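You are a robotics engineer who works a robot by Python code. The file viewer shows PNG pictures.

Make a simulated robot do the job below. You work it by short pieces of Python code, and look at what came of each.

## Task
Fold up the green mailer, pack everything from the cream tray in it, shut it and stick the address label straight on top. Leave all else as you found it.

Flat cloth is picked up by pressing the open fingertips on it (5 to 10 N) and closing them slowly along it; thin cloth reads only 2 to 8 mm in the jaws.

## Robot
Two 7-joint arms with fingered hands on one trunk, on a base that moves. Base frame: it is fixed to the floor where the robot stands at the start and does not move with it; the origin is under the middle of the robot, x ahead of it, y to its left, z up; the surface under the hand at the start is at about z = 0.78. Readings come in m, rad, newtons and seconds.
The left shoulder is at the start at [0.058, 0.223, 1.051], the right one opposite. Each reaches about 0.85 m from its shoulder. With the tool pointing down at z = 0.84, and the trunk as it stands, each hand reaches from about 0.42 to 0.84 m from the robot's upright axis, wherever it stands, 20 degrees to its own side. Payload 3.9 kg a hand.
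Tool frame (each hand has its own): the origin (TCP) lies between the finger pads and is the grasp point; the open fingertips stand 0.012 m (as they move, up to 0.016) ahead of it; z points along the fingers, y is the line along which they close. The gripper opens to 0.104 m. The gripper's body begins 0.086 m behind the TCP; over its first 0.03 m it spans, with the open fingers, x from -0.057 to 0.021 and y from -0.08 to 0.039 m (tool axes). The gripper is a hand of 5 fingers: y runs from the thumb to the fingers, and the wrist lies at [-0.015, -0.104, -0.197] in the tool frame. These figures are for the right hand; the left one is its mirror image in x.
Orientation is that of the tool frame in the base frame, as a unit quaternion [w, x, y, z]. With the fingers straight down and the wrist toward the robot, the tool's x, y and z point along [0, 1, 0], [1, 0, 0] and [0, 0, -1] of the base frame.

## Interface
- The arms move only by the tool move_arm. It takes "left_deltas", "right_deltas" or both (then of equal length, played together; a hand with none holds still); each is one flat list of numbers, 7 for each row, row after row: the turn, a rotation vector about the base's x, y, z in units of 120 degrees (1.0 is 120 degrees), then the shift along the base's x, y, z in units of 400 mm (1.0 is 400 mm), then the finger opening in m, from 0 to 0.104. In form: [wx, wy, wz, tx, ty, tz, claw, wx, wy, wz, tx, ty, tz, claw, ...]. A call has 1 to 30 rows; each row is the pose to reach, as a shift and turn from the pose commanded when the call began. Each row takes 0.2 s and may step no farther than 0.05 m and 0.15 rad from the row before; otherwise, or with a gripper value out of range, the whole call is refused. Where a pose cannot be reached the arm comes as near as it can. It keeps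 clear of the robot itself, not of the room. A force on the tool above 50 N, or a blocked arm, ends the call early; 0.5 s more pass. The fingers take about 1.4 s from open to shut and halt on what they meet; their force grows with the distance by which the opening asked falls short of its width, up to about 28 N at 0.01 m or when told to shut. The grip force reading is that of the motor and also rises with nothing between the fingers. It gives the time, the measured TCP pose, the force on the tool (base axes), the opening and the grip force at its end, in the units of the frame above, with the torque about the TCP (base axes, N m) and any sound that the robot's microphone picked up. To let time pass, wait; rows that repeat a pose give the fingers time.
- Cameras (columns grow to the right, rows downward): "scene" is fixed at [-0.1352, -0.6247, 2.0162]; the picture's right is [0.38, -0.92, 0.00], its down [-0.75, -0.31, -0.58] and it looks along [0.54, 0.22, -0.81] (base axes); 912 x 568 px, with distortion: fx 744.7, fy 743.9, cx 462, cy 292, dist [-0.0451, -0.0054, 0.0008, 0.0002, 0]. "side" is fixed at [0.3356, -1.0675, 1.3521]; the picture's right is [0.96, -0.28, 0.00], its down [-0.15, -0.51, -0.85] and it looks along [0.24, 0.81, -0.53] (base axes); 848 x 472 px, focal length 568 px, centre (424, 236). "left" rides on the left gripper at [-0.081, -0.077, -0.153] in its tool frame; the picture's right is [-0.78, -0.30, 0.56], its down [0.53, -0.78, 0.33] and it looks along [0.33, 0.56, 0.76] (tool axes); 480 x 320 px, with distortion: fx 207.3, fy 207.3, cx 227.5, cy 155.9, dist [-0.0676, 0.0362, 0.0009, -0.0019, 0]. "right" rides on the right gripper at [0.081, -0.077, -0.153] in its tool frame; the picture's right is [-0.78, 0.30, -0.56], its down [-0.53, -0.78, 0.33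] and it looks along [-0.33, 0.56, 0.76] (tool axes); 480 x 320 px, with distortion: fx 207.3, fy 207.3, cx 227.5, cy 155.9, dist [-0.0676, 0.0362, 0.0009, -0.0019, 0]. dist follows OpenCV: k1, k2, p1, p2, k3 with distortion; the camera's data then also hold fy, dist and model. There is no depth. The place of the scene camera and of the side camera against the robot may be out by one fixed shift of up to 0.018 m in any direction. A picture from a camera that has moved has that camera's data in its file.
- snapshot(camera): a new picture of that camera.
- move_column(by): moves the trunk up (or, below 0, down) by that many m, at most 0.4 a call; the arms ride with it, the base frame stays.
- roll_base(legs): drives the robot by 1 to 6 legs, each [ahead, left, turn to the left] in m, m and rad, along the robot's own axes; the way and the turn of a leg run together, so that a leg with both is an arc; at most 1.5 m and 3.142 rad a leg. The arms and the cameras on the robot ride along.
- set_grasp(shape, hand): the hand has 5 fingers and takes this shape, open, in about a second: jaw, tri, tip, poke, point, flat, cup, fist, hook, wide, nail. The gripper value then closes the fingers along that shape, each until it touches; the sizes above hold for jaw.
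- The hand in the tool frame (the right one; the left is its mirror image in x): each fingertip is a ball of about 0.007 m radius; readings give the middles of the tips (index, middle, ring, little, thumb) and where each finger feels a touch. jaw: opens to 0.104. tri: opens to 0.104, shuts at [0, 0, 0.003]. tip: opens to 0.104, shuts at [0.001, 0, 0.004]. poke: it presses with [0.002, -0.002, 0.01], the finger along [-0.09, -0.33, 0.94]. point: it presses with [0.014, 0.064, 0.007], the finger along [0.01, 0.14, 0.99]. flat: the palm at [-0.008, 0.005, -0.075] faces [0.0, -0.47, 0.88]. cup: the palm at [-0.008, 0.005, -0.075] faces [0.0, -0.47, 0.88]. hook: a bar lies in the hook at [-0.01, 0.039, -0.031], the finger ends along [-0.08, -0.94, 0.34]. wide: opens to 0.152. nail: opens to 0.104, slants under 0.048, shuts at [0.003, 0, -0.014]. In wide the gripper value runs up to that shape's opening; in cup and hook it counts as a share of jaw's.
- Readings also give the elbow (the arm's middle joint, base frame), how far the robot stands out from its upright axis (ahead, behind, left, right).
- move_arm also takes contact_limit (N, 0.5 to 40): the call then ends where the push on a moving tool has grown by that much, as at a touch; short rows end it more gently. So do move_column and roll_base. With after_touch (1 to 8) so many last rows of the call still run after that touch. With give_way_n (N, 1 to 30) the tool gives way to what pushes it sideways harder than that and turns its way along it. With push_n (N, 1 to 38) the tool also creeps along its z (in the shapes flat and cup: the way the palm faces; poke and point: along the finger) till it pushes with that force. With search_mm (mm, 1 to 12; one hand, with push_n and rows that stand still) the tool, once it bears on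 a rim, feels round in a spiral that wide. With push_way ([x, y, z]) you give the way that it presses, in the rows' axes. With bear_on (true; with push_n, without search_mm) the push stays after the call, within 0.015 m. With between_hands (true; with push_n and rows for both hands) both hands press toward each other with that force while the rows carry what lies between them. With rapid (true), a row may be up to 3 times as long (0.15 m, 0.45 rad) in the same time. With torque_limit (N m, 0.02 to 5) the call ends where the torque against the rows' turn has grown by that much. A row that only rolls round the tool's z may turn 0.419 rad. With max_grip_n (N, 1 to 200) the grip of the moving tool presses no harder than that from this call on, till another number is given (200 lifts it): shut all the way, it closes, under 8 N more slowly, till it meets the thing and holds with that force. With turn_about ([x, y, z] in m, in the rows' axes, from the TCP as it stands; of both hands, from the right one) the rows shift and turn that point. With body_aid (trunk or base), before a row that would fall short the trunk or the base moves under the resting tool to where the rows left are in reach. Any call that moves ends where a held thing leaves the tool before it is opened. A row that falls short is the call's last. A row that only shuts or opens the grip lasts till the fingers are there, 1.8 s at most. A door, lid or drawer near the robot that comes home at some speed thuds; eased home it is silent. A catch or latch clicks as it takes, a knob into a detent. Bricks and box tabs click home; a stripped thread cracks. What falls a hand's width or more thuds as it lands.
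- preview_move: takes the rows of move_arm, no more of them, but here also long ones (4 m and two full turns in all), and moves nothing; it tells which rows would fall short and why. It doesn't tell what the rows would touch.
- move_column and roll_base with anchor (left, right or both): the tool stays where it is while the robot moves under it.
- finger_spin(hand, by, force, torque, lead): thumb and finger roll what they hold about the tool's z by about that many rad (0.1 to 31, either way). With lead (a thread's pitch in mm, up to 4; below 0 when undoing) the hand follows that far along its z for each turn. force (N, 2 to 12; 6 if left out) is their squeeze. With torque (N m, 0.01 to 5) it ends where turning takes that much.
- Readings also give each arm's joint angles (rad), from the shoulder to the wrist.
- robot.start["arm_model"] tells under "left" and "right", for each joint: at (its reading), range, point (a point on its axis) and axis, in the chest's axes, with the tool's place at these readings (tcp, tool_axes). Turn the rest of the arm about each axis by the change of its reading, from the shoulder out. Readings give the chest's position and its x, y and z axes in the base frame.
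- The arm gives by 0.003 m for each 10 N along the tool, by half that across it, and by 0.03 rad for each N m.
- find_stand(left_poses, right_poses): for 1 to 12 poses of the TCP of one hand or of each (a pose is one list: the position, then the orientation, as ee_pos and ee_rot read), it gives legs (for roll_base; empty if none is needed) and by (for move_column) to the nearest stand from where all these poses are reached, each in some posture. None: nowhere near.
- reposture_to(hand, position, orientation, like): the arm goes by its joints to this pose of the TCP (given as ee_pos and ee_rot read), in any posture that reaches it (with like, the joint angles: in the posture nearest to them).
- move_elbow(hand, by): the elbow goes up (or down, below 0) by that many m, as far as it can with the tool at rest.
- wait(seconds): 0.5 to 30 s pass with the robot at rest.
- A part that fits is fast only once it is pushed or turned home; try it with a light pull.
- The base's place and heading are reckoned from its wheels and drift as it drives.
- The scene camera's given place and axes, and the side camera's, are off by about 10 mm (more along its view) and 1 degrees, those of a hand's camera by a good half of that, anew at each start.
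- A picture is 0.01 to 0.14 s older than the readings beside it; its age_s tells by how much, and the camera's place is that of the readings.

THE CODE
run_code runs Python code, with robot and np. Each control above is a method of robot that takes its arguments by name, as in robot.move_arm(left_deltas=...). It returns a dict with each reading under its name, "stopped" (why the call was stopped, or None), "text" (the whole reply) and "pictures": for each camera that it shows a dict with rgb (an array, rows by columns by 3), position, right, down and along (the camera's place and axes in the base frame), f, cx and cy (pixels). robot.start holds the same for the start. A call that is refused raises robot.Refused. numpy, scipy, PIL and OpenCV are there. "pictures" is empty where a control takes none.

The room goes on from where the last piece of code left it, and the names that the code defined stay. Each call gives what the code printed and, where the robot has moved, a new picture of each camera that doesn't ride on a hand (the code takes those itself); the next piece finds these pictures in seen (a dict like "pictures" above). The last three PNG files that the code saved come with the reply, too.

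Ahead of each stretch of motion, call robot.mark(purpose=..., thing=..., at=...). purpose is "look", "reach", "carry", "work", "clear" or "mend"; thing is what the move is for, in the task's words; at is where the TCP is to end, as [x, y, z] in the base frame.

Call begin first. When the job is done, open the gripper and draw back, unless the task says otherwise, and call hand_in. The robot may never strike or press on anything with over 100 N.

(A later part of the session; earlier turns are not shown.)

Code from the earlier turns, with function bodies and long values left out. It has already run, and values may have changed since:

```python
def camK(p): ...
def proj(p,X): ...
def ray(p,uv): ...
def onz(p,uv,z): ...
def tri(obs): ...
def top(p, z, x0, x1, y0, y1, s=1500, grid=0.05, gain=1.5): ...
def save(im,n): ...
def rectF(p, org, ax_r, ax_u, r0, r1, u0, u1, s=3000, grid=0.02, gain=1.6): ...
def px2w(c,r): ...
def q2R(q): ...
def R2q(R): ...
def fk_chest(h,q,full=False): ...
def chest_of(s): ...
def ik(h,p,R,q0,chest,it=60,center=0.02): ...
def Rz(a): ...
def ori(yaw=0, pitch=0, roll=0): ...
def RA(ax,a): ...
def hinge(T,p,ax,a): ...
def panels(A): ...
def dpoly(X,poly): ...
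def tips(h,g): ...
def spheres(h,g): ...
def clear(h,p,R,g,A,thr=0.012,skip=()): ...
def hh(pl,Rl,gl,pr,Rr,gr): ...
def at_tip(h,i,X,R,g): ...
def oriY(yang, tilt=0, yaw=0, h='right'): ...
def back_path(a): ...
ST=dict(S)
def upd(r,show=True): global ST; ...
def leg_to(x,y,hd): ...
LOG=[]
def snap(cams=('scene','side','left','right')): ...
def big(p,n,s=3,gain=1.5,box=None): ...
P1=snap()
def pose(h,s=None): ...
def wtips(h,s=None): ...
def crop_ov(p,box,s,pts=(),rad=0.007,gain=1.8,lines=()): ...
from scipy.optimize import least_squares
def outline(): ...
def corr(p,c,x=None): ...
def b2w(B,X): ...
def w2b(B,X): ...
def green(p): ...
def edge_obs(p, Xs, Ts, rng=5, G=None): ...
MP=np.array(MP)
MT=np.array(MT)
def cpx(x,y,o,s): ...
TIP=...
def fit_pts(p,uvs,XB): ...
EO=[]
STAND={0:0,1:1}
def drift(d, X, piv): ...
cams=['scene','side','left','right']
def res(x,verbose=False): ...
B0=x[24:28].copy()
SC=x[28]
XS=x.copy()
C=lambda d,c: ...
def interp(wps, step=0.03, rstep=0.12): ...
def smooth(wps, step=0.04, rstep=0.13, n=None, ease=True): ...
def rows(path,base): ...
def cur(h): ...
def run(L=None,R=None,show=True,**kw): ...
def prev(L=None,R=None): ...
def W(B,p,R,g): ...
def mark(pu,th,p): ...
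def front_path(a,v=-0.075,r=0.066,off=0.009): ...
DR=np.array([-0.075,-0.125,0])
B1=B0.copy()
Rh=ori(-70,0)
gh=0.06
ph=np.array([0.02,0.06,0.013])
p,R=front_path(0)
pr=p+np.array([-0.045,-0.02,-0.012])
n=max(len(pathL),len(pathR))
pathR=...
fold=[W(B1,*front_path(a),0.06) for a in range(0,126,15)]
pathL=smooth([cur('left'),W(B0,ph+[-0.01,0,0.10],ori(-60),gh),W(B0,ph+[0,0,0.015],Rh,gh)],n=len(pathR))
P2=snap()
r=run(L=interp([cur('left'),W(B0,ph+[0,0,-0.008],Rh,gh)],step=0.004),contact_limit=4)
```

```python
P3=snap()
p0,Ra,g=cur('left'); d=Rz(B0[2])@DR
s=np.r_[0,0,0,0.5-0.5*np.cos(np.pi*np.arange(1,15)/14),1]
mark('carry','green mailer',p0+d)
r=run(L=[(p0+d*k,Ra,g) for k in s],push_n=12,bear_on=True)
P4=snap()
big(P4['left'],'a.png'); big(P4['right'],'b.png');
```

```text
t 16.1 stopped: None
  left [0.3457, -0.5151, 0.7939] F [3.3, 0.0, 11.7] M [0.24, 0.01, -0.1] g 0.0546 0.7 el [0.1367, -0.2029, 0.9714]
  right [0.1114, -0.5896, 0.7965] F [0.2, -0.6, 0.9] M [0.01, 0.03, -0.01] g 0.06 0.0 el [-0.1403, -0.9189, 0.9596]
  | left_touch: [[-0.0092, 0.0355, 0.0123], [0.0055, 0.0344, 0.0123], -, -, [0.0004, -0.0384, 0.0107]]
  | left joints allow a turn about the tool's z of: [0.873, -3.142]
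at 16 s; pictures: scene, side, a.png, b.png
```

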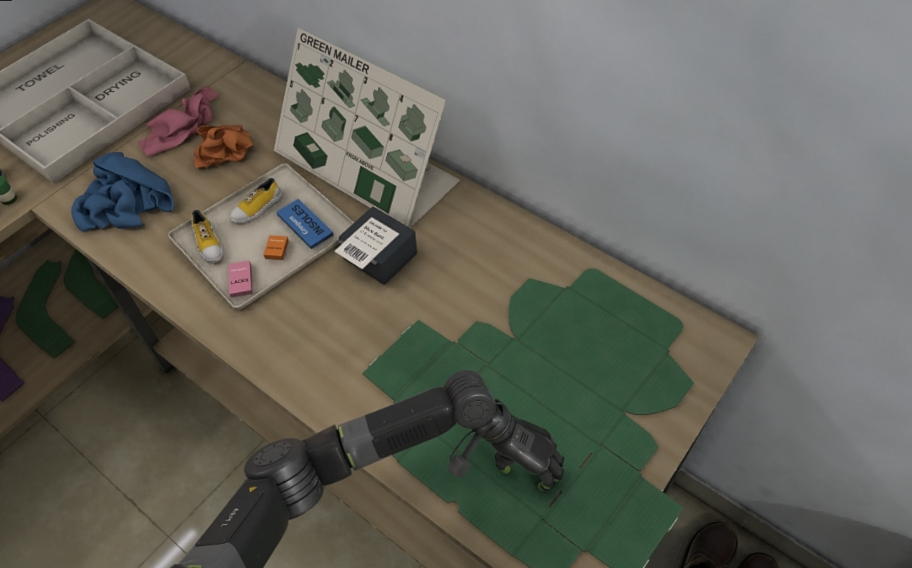

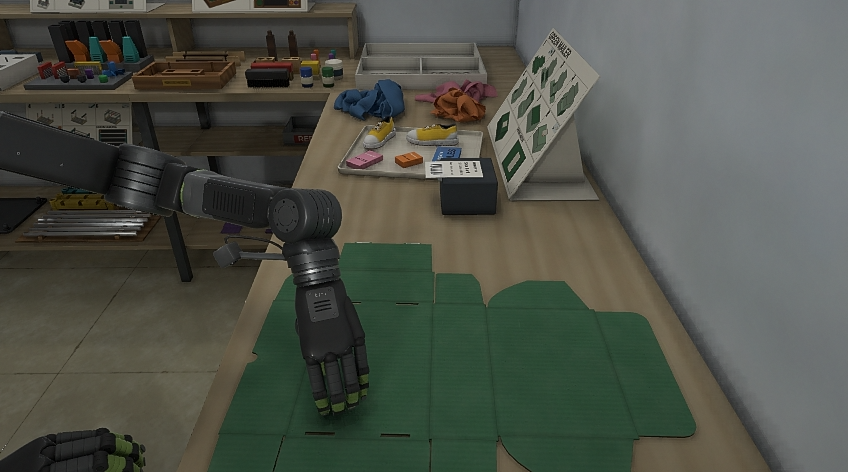

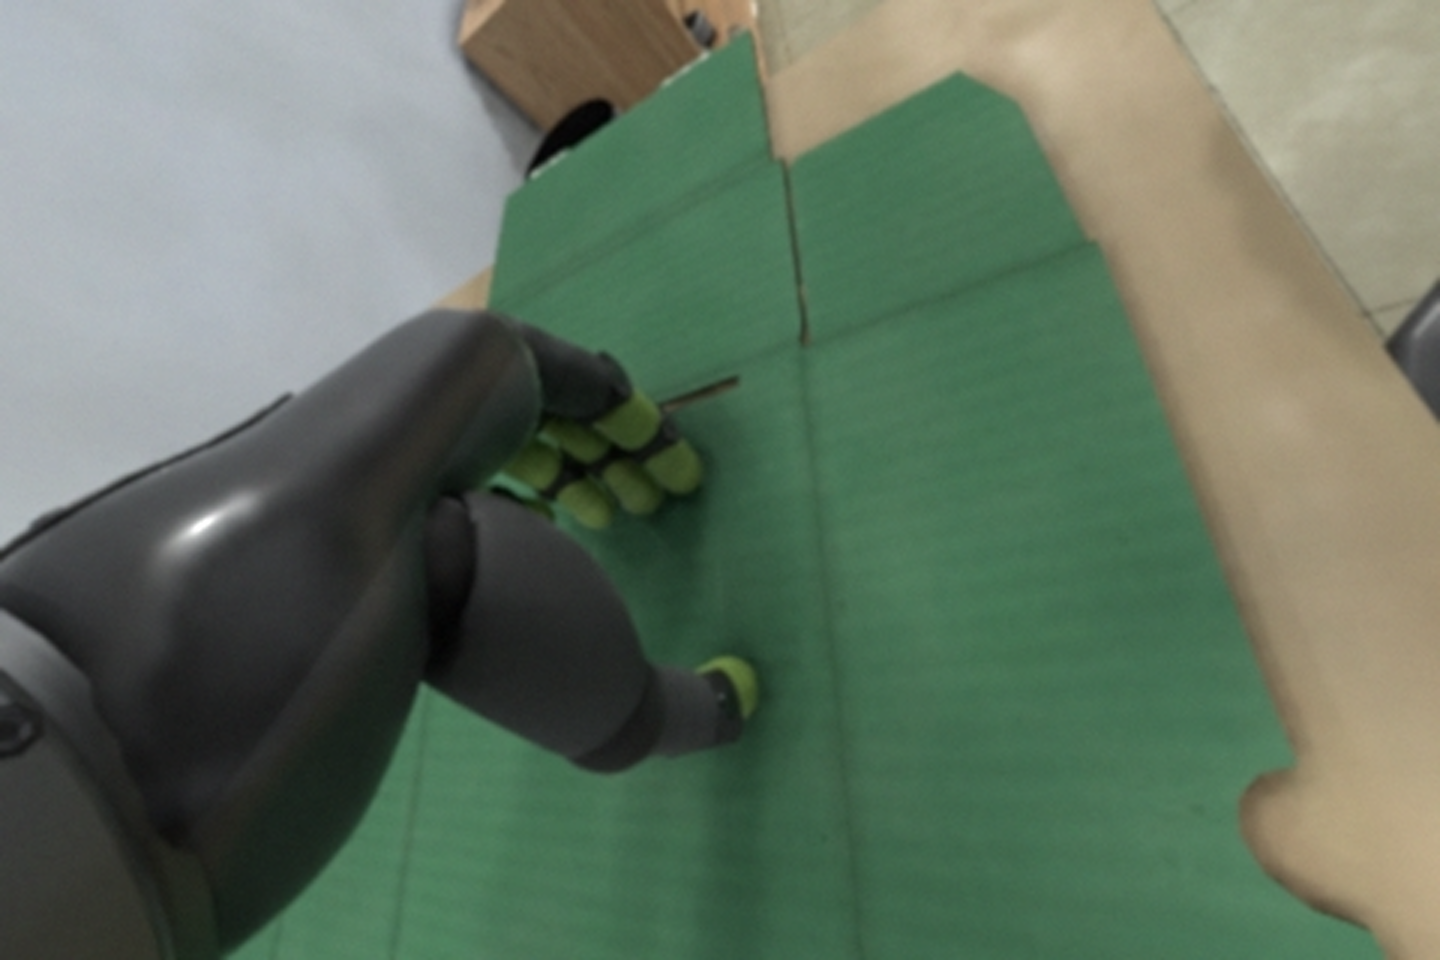

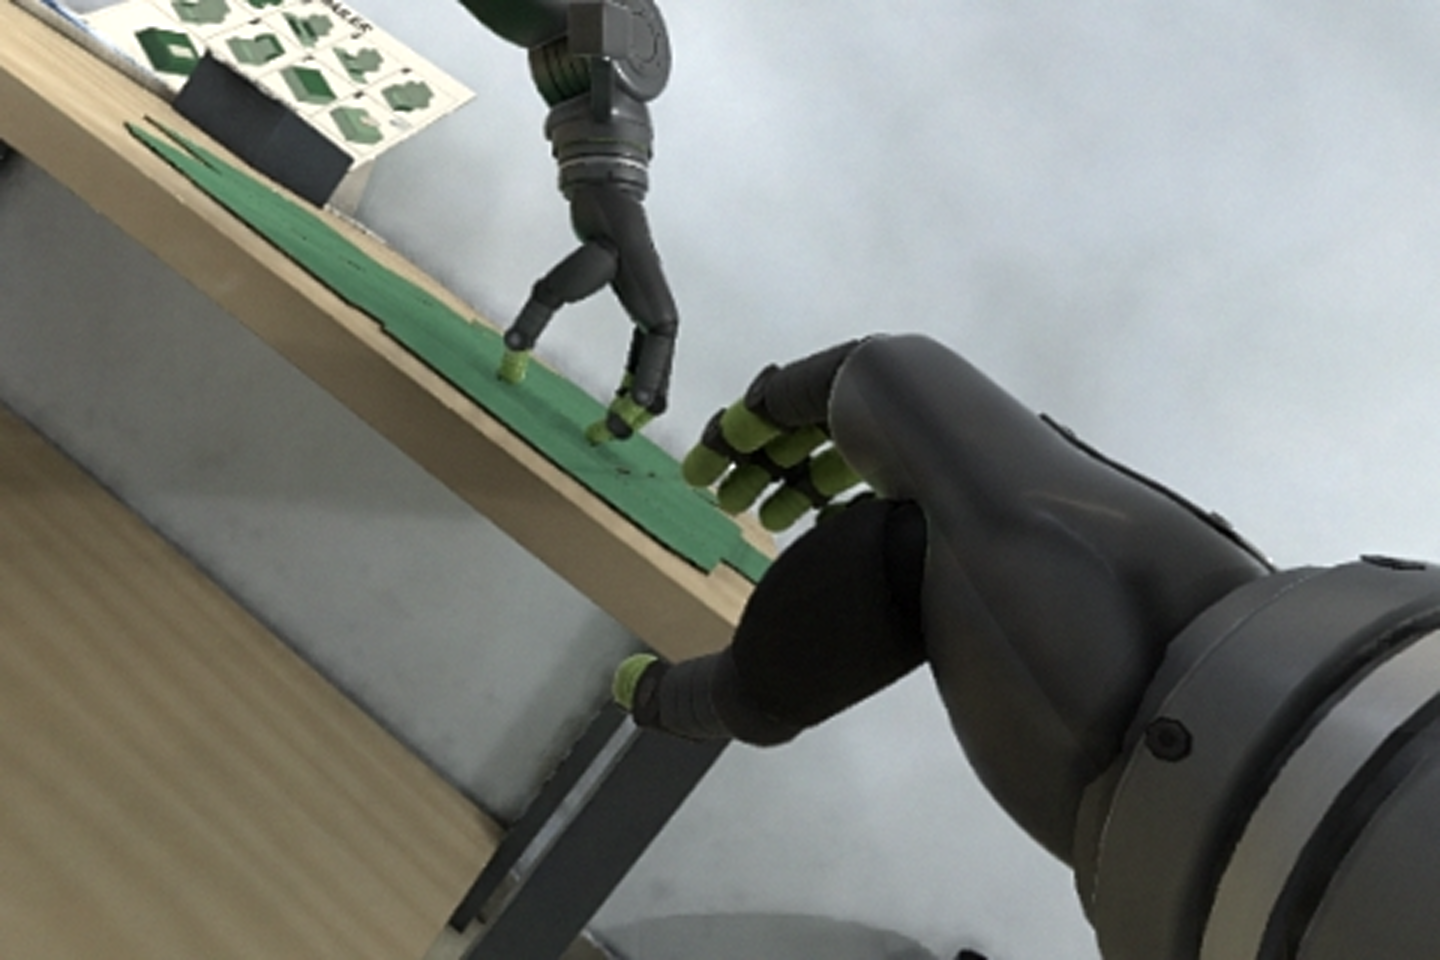

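```python
for k in range(2,len(LOG)): STAND[k]=1
for k,c in [(2,'left'),(4,'left'),(4,'scene'),(4,'side')]:
    p=C(LOG[k],c); o=edge_obs(p,b2w(B0,MP*SC),MT@Rz(B0[2]).T,4); print(k,c,len(o))
    if c=='left': EO.append((k,c,0,MP[[i for i,_,_ in o]],np.array([x for _,x,_ in o]),np.array([x for _,_,x in o])))
pts=[((1010,829),(-.046,.127)),((686,812),(.046,.127)),((863,96),(-.046,-.127)),((674,198),(.046,-.127))]
for rep in range(3):
  for n_ in ([1,0],[0,1]):
    EO.append((2,'left',0,np.array([[*b,0.002] for a,b in pts]),np.array([a for a,b in pts])/3-.33,np.tile(n_,(4,1))))
TIP+=[(2,'right','left',4,np.array([444,276])/3-.33),(2,'right','left',0,np.array([521,338])/3-.33),(4,'right','left',4,np.array([513,374])/3-.33),(4,'right','left',0,np.array([597,434])/3-.33)]
res0=res
def res2(x,v=False): return np.r_[res0(x,v),(x[27]-0.782)/0.0005]
sol=least_squares(res2,XS,loss='soft_l1',x_scale='jac'); x=sol.x; res2(x,True)
print(np.round(x[:24].reshape(4,6),4)); print(np.round(x[24:],4))
CAL=dict(zip(cams,x[:24].reshape(4,6))); B0=x[24:28].copy(); SC=x[28]; XS=x.copy()
def boxlines(B,A,names=None): return [b2w(B,np.r_[v,v[:1]]*SC) for k,v in panels(A).items() if names is None or k in names]
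save(crop_ov(C(P4,'left'),(0,0,480,320),3,wtips('left'),lines=boxlines(B0,{}),gain=1.3),'a.png')
TW=onz(C(P1,'left'),np.array([(1142,728),(722,143),(580,958),(1028,560)])/3-.33,B0[3]); print(np.round(w2b(B0,TW),3))
```

```text
2 left 25
4 left 38
4 scene 157
4 side 127
0 scene 0.36 0.02
0 side 0.22 -0.01
0 right 0.28 0.0
1 left 0.32 0.03
1 right 0.23 -0.06
0 left 0.26 0.05
2 left 0.71 0.07
4 left 0.37 -0.31
2 left 0.3 0.29
2 left 0.19 0.13
2 left 0.3 0.29
2 left 0.19 0.13
2 left 0.3 0.29
2 left 0.19 0.13
1 left left 0 [ 0.1 -0.4]
1 left left 1 [ 2.1 -0.8]
1 left left 2 [ 2.6 -0.6]
1 left left 3 [ 2.1 -3.5]
1 left left 4 [-2.2 -4. ]
1 right right 0 [0.9 0.6]
1 right right 1 [-0.1 -0.2]
1 right right 2 [-0.6  0.3]
1 right right 3 [ 0.  -0.4]
1 right right 4 [ 0.4 -2.9]
1 side left 4 [ 0.4 -1.1]
1 side left 0 [0.4 0.8]
0 side right 4 [-0.4 -1.2]
0 side left 0 [-0.3 -0.2]
0 scene left 4 [ 0.2 -1. ]
0 scene left 0 [-0.5  0.2]
0 scene left 1 [0.1 0.4]
2 right left 4 [0.3 1.6]
2 right left 0 [0.9 0.3]
4 right left 4 [0.3 1.5]
4 right left 0 [0.  1.4]
[[-0.0079  0.0113 -0.007  -0.0104  0.0006 -0.0129]
 [-0.0037  0.0078  0.0042 -0.0095 -0.0054  0.0154]
 [ 0.0129  0.0122 -0.0062 -0.0023  0.0044  0.0073]
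 [ 0.002  -0.0001  0.01   -0.0007  0.0025 -0.0073]]
[ 4.14000e-01 -4.66300e-01 -1.74302e+01  7.81900e-01  9.91700e-01
  5.10000e-03 -1.50000e-03 -3.89700e-01]
[[-0.195 -0.274  0.   ]
 [ 0.472 -0.243  0.   ]
 [-0.218  0.162  0.   ]
 [-0.088 -0.271  0.   ]]
at 16 s; pictures: a.png
```

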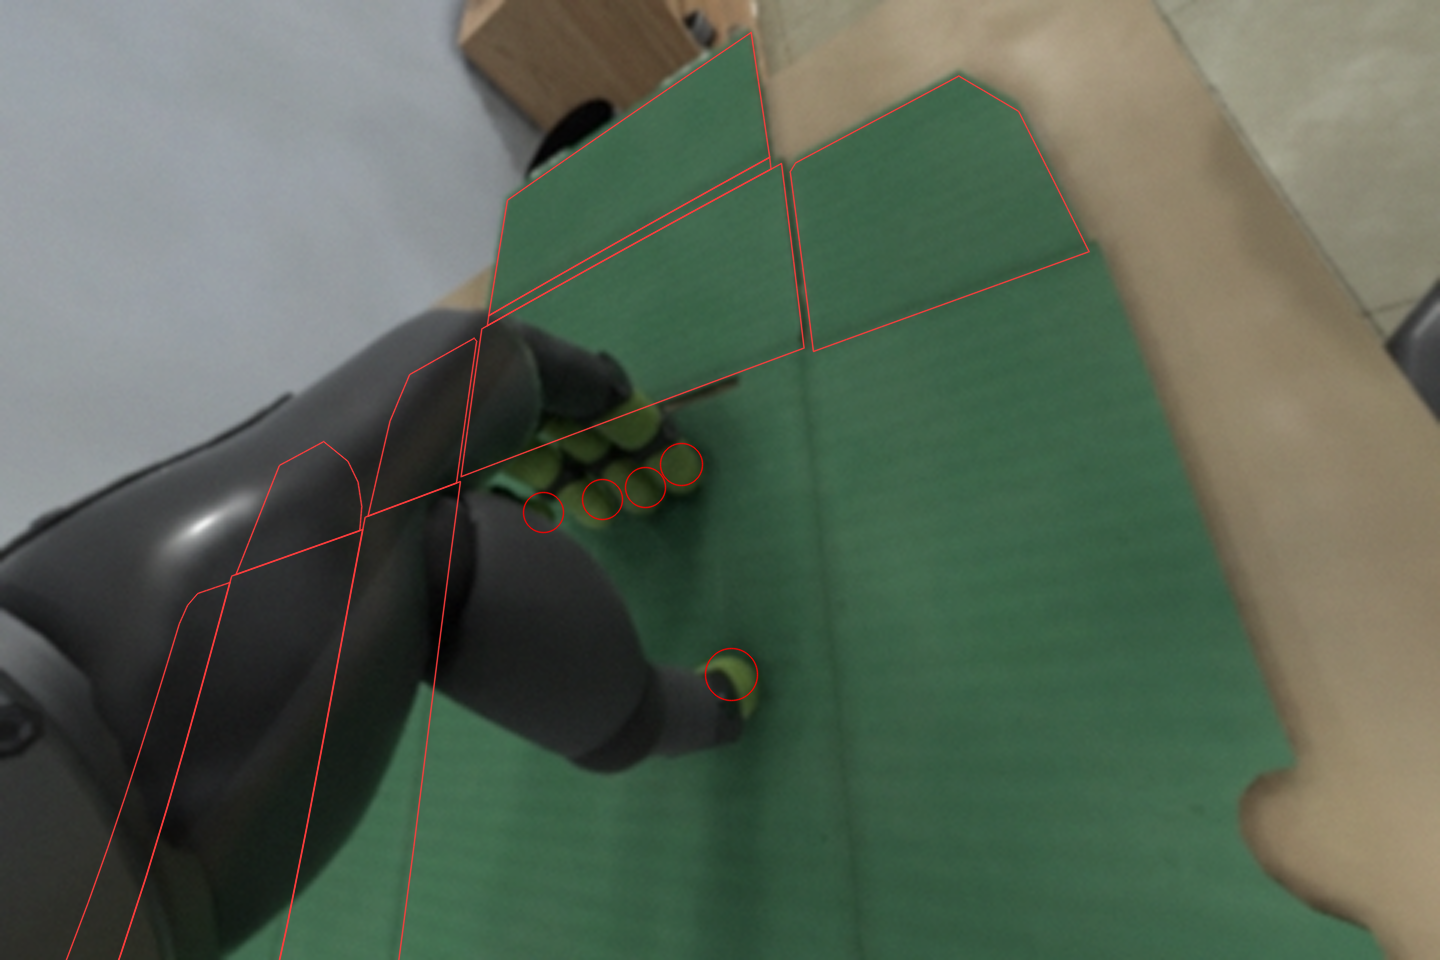

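```python
def tabclear(path,h='right'):
    o=[]
    for w in path:
        Cs,rs,nm=spheres(h,w[2]); X=w2b(B0,w[0]+Cs@w[1].T)
        d=np.linalg.norm(np.maximum(np.c_[(-0.2095-0.053*X[:,1])-X[:,0],(-0.2655+0.046*X[:,0])-X[:,1],X[:,2],-0.04-X[:,2]],0),axis=1)-rs
        o.append((round(d.min()*1000),str(nm[d.argmin()])))
    return o
def pclear(path,B,A,h='right',thr=0.008,skip=()):
    for i,w in enumerate(path):
        c=clear(h,w2b(B,w[0])/SC,Rz(-B[2])@w[1],w[2],A,thr,skip)
        if c: print(i,c[:5])
Rp=ori(60,80); pp=np.array([-0.056,-0.289,0.001])
pathR=smooth([cur('right'),W(B0,np.array([-0.235,-0.325,0.008]),ori(42,64),0.05),W(B0,np.array([-0.14,-0.365,0.003]),ori(56,77),0.045),W(B0,pp-Rp[:,2]*0.04+[-0.005,0,-0.005],Rp,0.04),W(B0,pp,Rp,0.04)],step=0.03)
print(tabclear(pathR)); pclear(pathR,B0,{})
pull=[W(B0,pp+DR*k,Rp,0.0) for k in np.linspace(0,1,6)]
prev(R=pathR+pull);
```

```text
[(41, 'riT'), (40, 'riT'), (40, 'miT'), (47, 'ixT'), (57, 'ixT'), (69, 'ixT'), (80, 'ixT'), (77, 'ixT'), (63, 'ixT'), (47, 'ixT'), (33, 'ixT'), (16, 'thT')]
right hand would fall short: row 7, 8, 9, 10, 11, 12, 13, 14, 15, 16, 17, 18 (row 7: joint 3, 7 at its end (1 is at the shoulder); short by 0.03 m and 0.087 rad; another posture of the arm reaches the last pose; with body_aid the robot looks for a place from which the rows are in reach)
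right fingertips at the last pose, as now bent (base frame): [[0.168, -0.81, 0.819], [0.179, -0.823, 0.819], [0.187, -0.837, 0.82], [0.19, -0.857, 0.824], [0.162, -0.824, 0.745]]
at 16 s; pictures: scene, side
```

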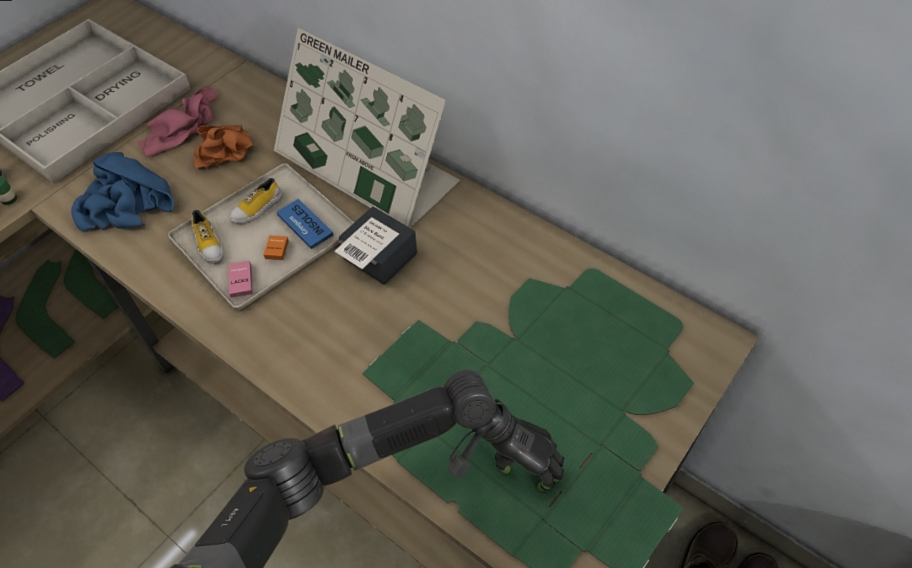

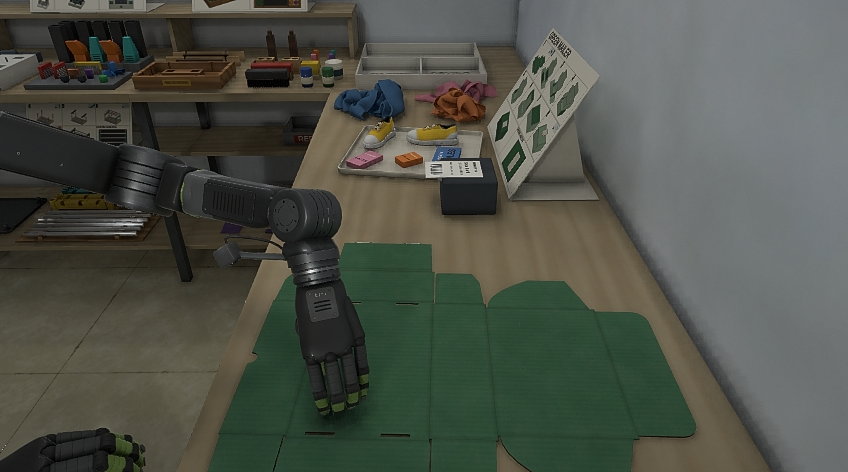

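```python
def prevq(L=None,R=None):
    paths={h:list(v) for h,v in (('left',L),('right',R)) if v is not None}
    n=max(len(v) for v in paths.values())
    for v in paths.values(): v+= [v[-1]]*(n-len(v))
    idx=np.unique(np.round(np.linspace(0,n-1,min(n,30))).astype(int))
    try: r=robot.preview_move(**{h+'_deltas':rows([v[i] for i in idx],pose(h)) for h,v in paths.items()})
    except robot.Refused as e: return 'REFUSED '+str(e)
    return ' / '.join(l for l in r['text'].split('\n') if 'fingertips at' not in l)[:330]
def follow(h,path,q=None,ch=None,every=3):
    q=np.array(ST[h+'_joint angles']) if q is None else q; ch=ch or chest_of(ST)
    for i,w in enumerate(path):
        q,e,er,mg,el=ik(h,w[0],w[1],q,ch,it=20,center=0.003)
        if i%every==0 or i==len(path)-1: print(i,np.round(q,2),round(e,3),round(er,2),np.round(w2b(B0,el),2))
    return q
for yaw,pit in [(60,80),(70,65),(45,75),(30,70)]:
    Rp=ori(yaw,pit)
    for via in [0,1]:
        if via==0: mid=[W(B0,np.array([-0.235,-0.325,0.008]),ori((28+yaw)/2,(50+pit)/2),0.05),W(B0,np.array([-0.14,-0.365,0.003]),ori(yaw-3,pit-3),0.045)]
        else: mid=[W(B0,np.array([-0.235,-0.325,0.02]),ori(65,25),0.05),W(B0,np.array([-0.13,-0.37,0.003]),ori(yaw+12,pit-25),0.045)]
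        pathR=smooth([cur('right')]+mid+[W(B0,pp-Rp[:,2]*0.04+[-0.005,-0.005,-0.005],Rp,0.04),W(B0,pp,Rp,0.04)],step=0.03)
        pull=[W(B0,pp+DR*k,Rp,0.0) for k in np.linspace(0,1,6)]
        print(yaw,pit,via,len(pathR),prevq(R=pathR+pull))
        if yaw==60: follow('right',pathR+pull)
```

```text
60 80 0 12 right hand would fall short: row 7, 8, 9, 10, 11, 12, 13, 14, 15, 16, 17, 18 (row 7: joint 3, 7 at its end (1 is at the shoulder); short by 0.036 m and 0.087 rad; another posture of the arm reaches the last pose; with body_aid the robot looks for a place from which the rows are in reach)
0 [ 0.89  0.83 -2.    2.12 -1.22 -1.18  2.04] 0.0 0.0 [-0.42 -0.63  0.19]
3 [ 0.86  1.05 -1.95  1.86 -1.83 -1.08  2.68] 0.0 0.0 [-0.46 -0.67  0.23]
6 [ 1.21  0.75 -2.47  1.27 -1.82 -1.6   3.  ] 0.008 0.21 [-0.36 -0.61  0.24]
9 [ 1.15  0.45 -2.52  0.77 -1.64 -1.72  3.  ] 0.02 0.52 [-0.33 -0.53  0.2 ]
12 [ 1.11  0.36 -2.46  0.65 -1.63 -1.65  3.  ] 0.021 0.57 [-0.32 -0.5   0.19]
15 [ 1.15  0.52 -2.56  0.81 -1.65 -1.79  3.  ] 0.02 0.52 [-0.34 -0.55  0.21]
17 [ 1.14  0.62 -2.57  0.85 -1.69 -1.87  3.  ] 0.024 0.52 [-0.35 -0.58  0.21]
60 80 1 16 right hand would fall short: row 7, 8, 9, 10, 11, 12, 13, 14, 15, 16, 17, 18, 19, 20, 21, 22 (row 7: joint 3, 7 at its end (1 is at the shoulder); short by 0.015 m and 0.052 rad; another posture of the arm reaches the last pose; with body_aid the robot looks for a place from which the rows are in reach)
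0 [ 0.95  0.83 -2.    2.18 -1.05 -1.13  1.92] 0.0 0.0 [-0.41 -0.62  0.2 ]
3 [ 1.08  1.14 -1.89  2.2  -1.03 -0.48  1.99] 0.0 0.0 [-0.45 -0.69  0.27]
6 [ 0.61  1.21 -1.1   1.96 -0.81  0.36  1.73] 0.0 0.0 [-0.5  -0.7   0.25]
9 [ 0.52  0.81 -0.75  1.19 -0.39  1.09  1.17] 0.0 0.0 [-0.47 -0.63  0.15]
12 [ 0.51  0.52 -0.61  0.86 -0.22  1.29  0.91] 0.0 0.0 [-0.44 -0.55  0.1 ]
15 [ 0.64  0.31 -0.61  0.58 -0.2   1.37  0.82] 0.0 0.0 [-0.4  -0.49  0.1 ]
18 [ 0.53  0.44 -0.59  0.73 -0.16  1.38  0.85] 0.0 0.0 [-0.43 -0.53  0.1 ]
21 [ 0.41  0.6  -0.54  0.81 -0.1   1.48  0.88] 0.0 0.0 [-0.47 -0.57  0.1 ]
70 65 0 12 right hand would fall short: row 6, 7, 8, 9, 10, 11, 12, 13, 14, 15, 16, 17, 18 (row 6: joint 3, 7 at its end (1 is at the shoulder); short by 0.021 m and 0.052 rad; another posture of the arm reaches the last pose; with body_aid the robot looks for a place from which the rows are in reach)
70 65 1 16 right hand would fall short: row 7, 8, 9, 10, 11, 12, 13, 14, 15, 16, 17, 18, 19, 20, 21, 22 (row 7: joint 3, 7 at its end (1 is at the shoulder); short by 0.013 m and 0.07 rad; another posture of the arm reaches the last pose; with body_aid the robot looks for a place from which the rows are in reach)
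45 75 0 12 right hand would fall short: row 9, 10, 11, 12, 13, 14, 15, 16, 17, 18 (row 9: joint 3, 7 at its end (1 is at the shoulder); short by 0.031 m and 0.035 rad; another posture of the arm reaches the last pose; with body_aid the robot looks for a place from which the rows are in reach)
45 75 1 16 right hand would fall short: row 7, 8, 9, 10, 11, 12, 13, 14, 15, 16, 17, 18, 19, 20, 21, 22 (row 7: joint 3, 7 at its end (1 is at the shoulder); short by 0.01 m and 0.035 rad; another posture of the arm reaches the last pose; with body_aid the robot looks for a place from which the rows are in reach)
30 70 0 12 every row is in reach
30 70 1 16 right hand would fall short: row 7 (row 7: joint 3, 7 at its end (1 is at the shoulder); short by 0.005 m and 0.0 rad; another posture of the arm reaches the last pose; with body_aid the robot looks for a place from which the rows are in reach)
at 16 s; pictures: scene, side
```

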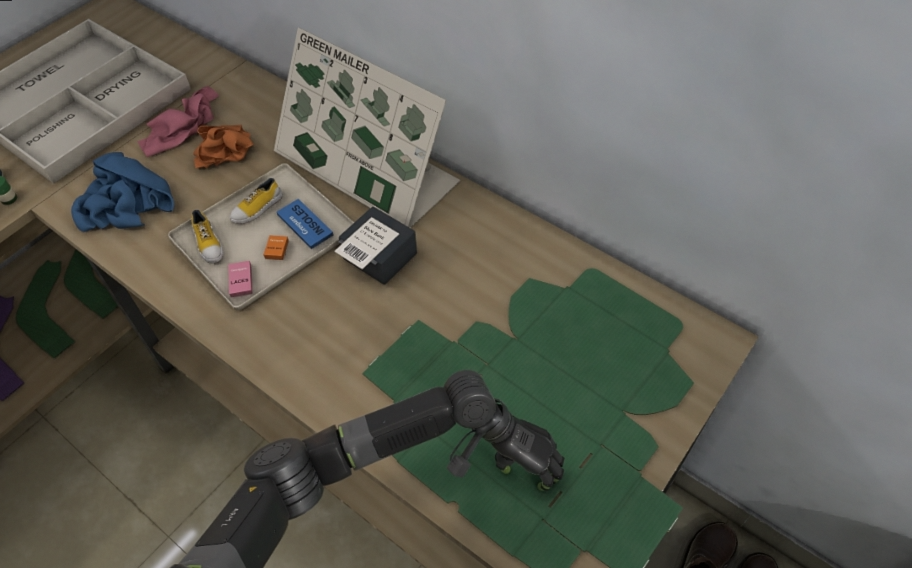

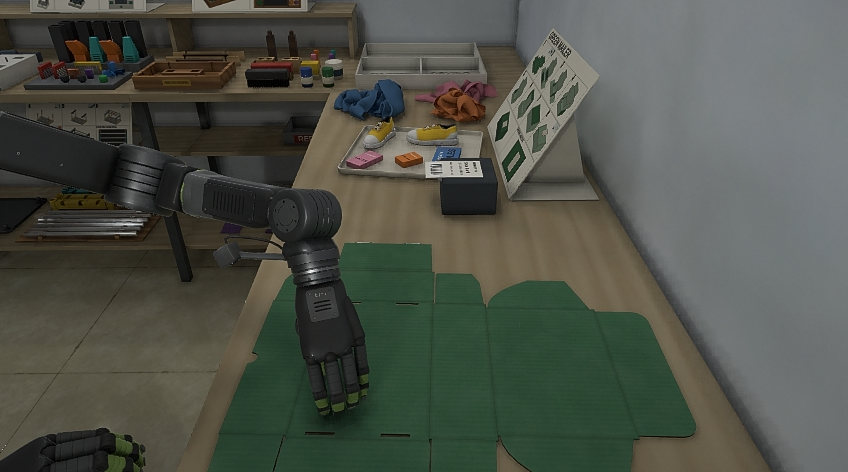

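```python
Rp=ori(30,72); pp=np.array([-0.060,-0.2865,0.001])
pathR=smooth([cur('right'),W(B0,np.array([-0.24,-0.305,0.008]),ori(29,60),0.05),W(B0,np.array([-0.165,-0.335,0.003]),ori(29,68),0.045),W(B0,pp-Rp[:,2]*0.04+[0,0,-0.010],Rp,0.04),W(B0,pp,Rp,0.04)],step=0.03)
pull=[W(B0,pp+DR*k,Rp,0.0) for k in np.linspace(0,1,6)]
print(tabclear(pathR)); pclear(pathR,B0,{}); msg=prevq(R=pathR+pull); print(msg)
if msg.startswith('every'):
    p0,Ra,g=cur('left')
    mark('mend','green mailer',pathR[-1][0])
    r=run(L=interp([(p0,Ra,g),(p0+[0,0,0.014],Ra,g)],step=0.005),R=pathR)
    P5=snap()
    save(crop_ov(C(P5,'right'),(0,0,480,320),3,wtips('right'),lines=boxlines(B0,{},['iR','oR','efR']),gain=1.3),'a.png'); big(P5['left'],'b.png')
```

```text
[(41, 'miT'), (40, 'riT'), (40, 'miT'), (42, 'ixT'), (48, 'ixT'), (50, 'ixT'), (42, 'ixT'), (34, 'ixT'), (25, 'thT'), (14, 'thT')]
every row is in reach
t 18.6 stopped: None
  left [0.3436, -0.5126, 0.8016] F [-0.1, -0.3, 0.3] M [0.0, -0.02, -0.02] g 0.0604 0.0 el [0.136, -0.1966, 0.9747]
  right [0.2716, -0.72, 0.7836] F [-0.7, -0.4, -1.0] M [-0.04, 0.0, 0.01] g 0.0401 0.0 el [-0.1022, -0.9048, 0.974]
  | left joints allow a turn about the tool's z of: [0.873, -3.142]
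  | right joints allow a turn about the tool's z of: [3.84, -4.189]
at 19 s; pictures: scene, side, a.png, b.png
```

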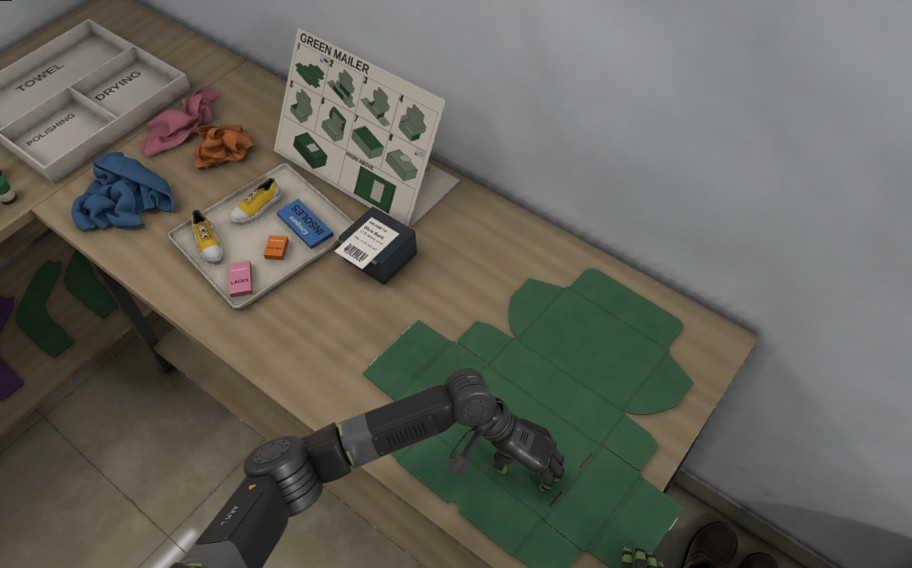

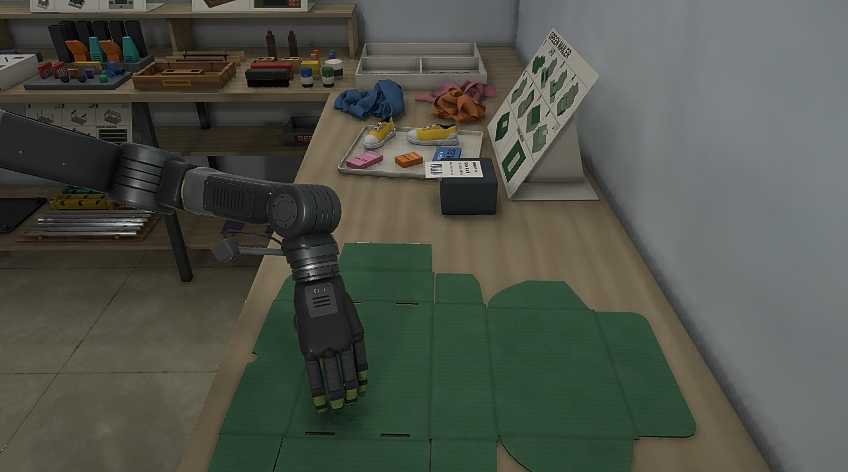

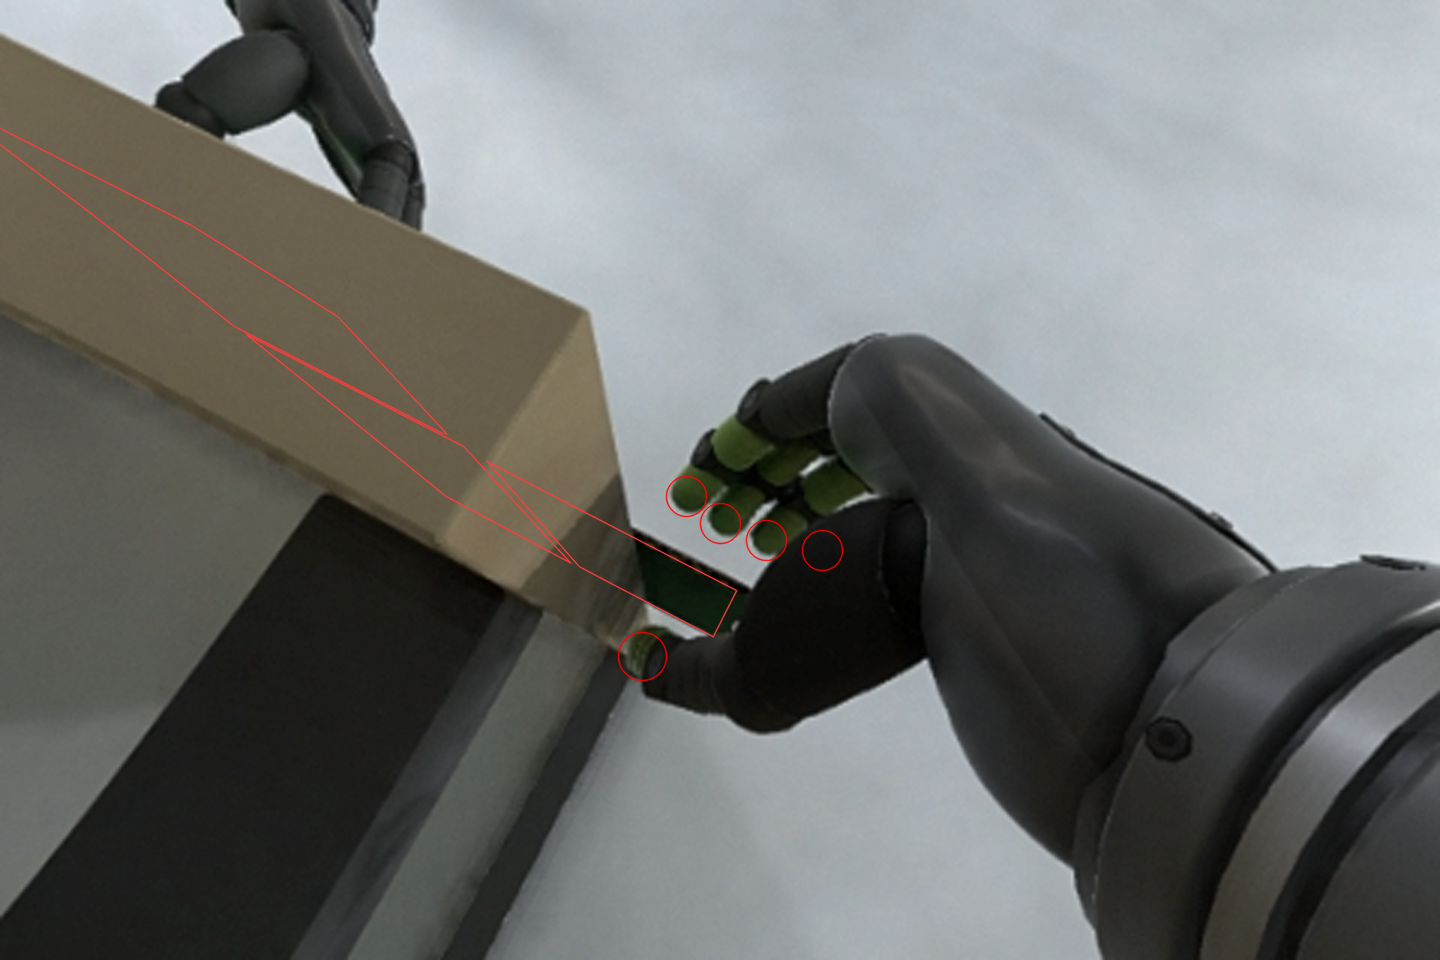

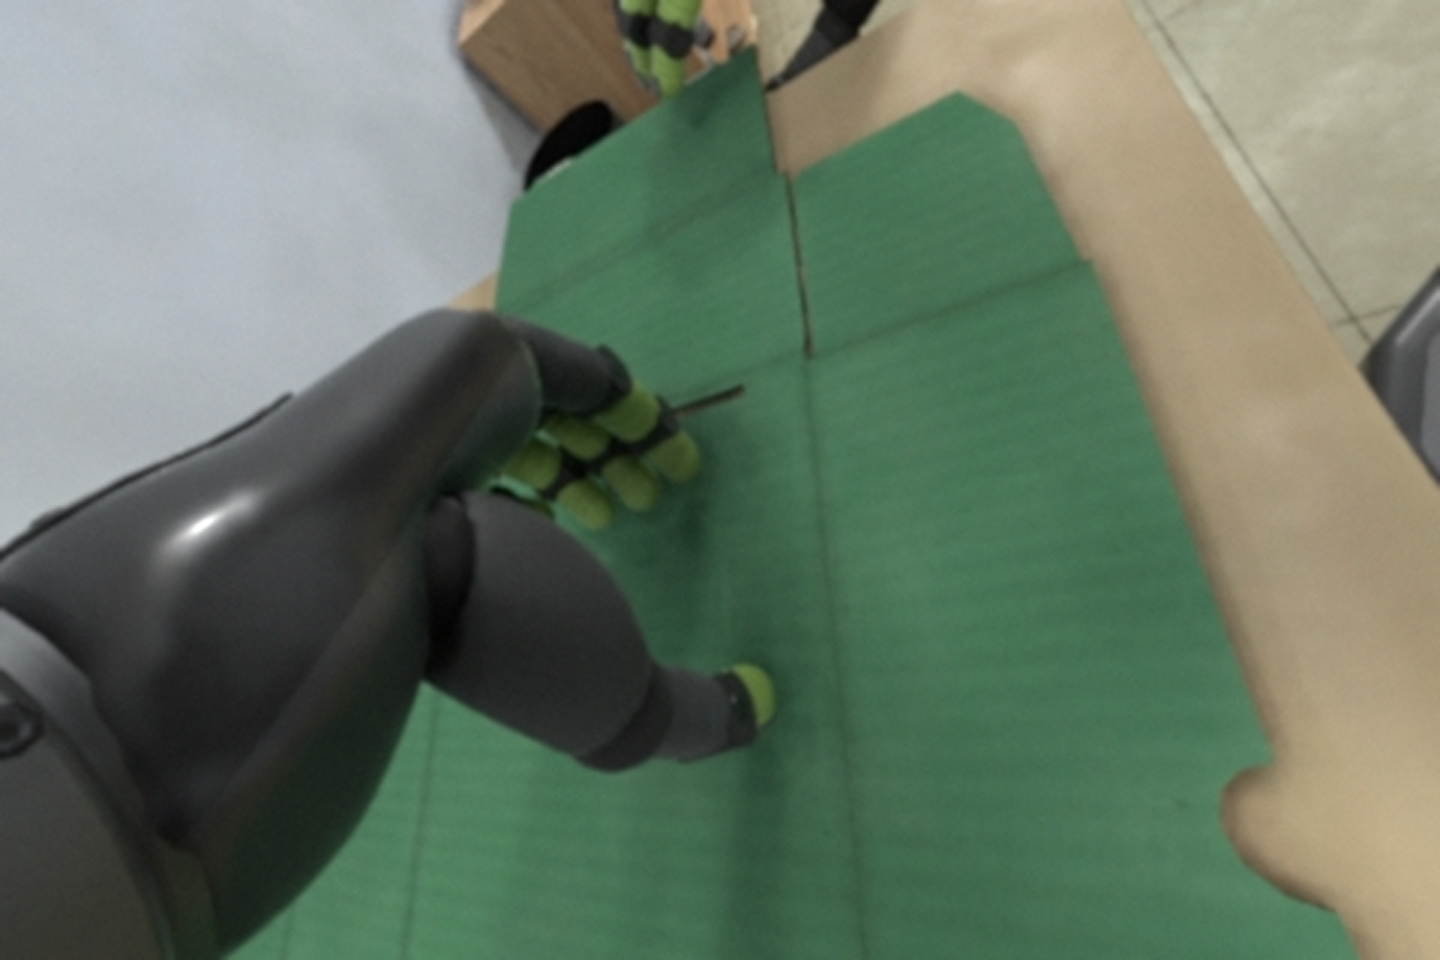

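```python
p0,Ra,g=cur('right'); d=Rz(B0[2])@DR
mark('carry','green mailer',p0+d)
r=run(R=[(p0,Ra,0.0)],max_grip_n=14)
p0,Ra,g=cur('right')
s=0.5-0.5*np.cos(np.pi*np.arange(1,13)/12)
r=run(R=[(p0+d*k,Ra,0.0) for k in s])
P6=snap()
B1=B0.copy(); B1[:2]=b2w(B0,DR)[:2]
save(crop_ov(C(P6,'left'),(0,0,480,320),3,wtips('left'),lines=boxlines(B1,{}),gain=1.3),'a.png'); big(P6['right'],'b.png');
```

```text
t 20.6 stopped: None
  left [0.3436, -0.5124, 0.8014] F [0.2, -0.6, -0.1] M [-0.02, 0.01, -0.03] g 0.0604 0.0 el [0.136, -0.1966, 0.9747]
  right [0.2714, -0.72, 0.7841] F [0.0, -1.0, 1.7] M [-0.02, -0.1, 0.02] g 0.0008 14.4 el [-0.1022, -0.9048, 0.974]
  | right_touch: [[0.0063, 0.0002, 0.0052], [-0.0108, -0.0007, 0.0056], [-0.0287, -0.0008, 0.0027], -, [0.0003, -0.0054, 0.0011]]
  | right joints allow a turn about the tool's z of: [3.84, -4.189]
t 23.9 stopped: None
  left [0.3434, -0.5131, 0.8016] F [0.0, 0.8, -0.4] M [0.04, 0.01, -0.02] g 0.0604 0.0 el [0.1376, -0.1966, 0.9718]
  right [0.1615, -0.8169, 0.7825] F [-0.1, 0.6, 0.8] M [0.02, -0.14, 0.0] g 0.0004 14.1 el [-0.1816, -0.9632, 1.0039]
  | right_touch: [[0.0062, 0.0004, 0.0061], [-0.0105, -0.0005, 0.0049], [-0.0271, -0.0019, 0.0012], -, [0.0, -0.004, 0.0006]]
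  | right joints allow a turn about the tool's z of: [0.175, -2.269]
at 24 s; pictures: scene, side, a.png, b.png
```

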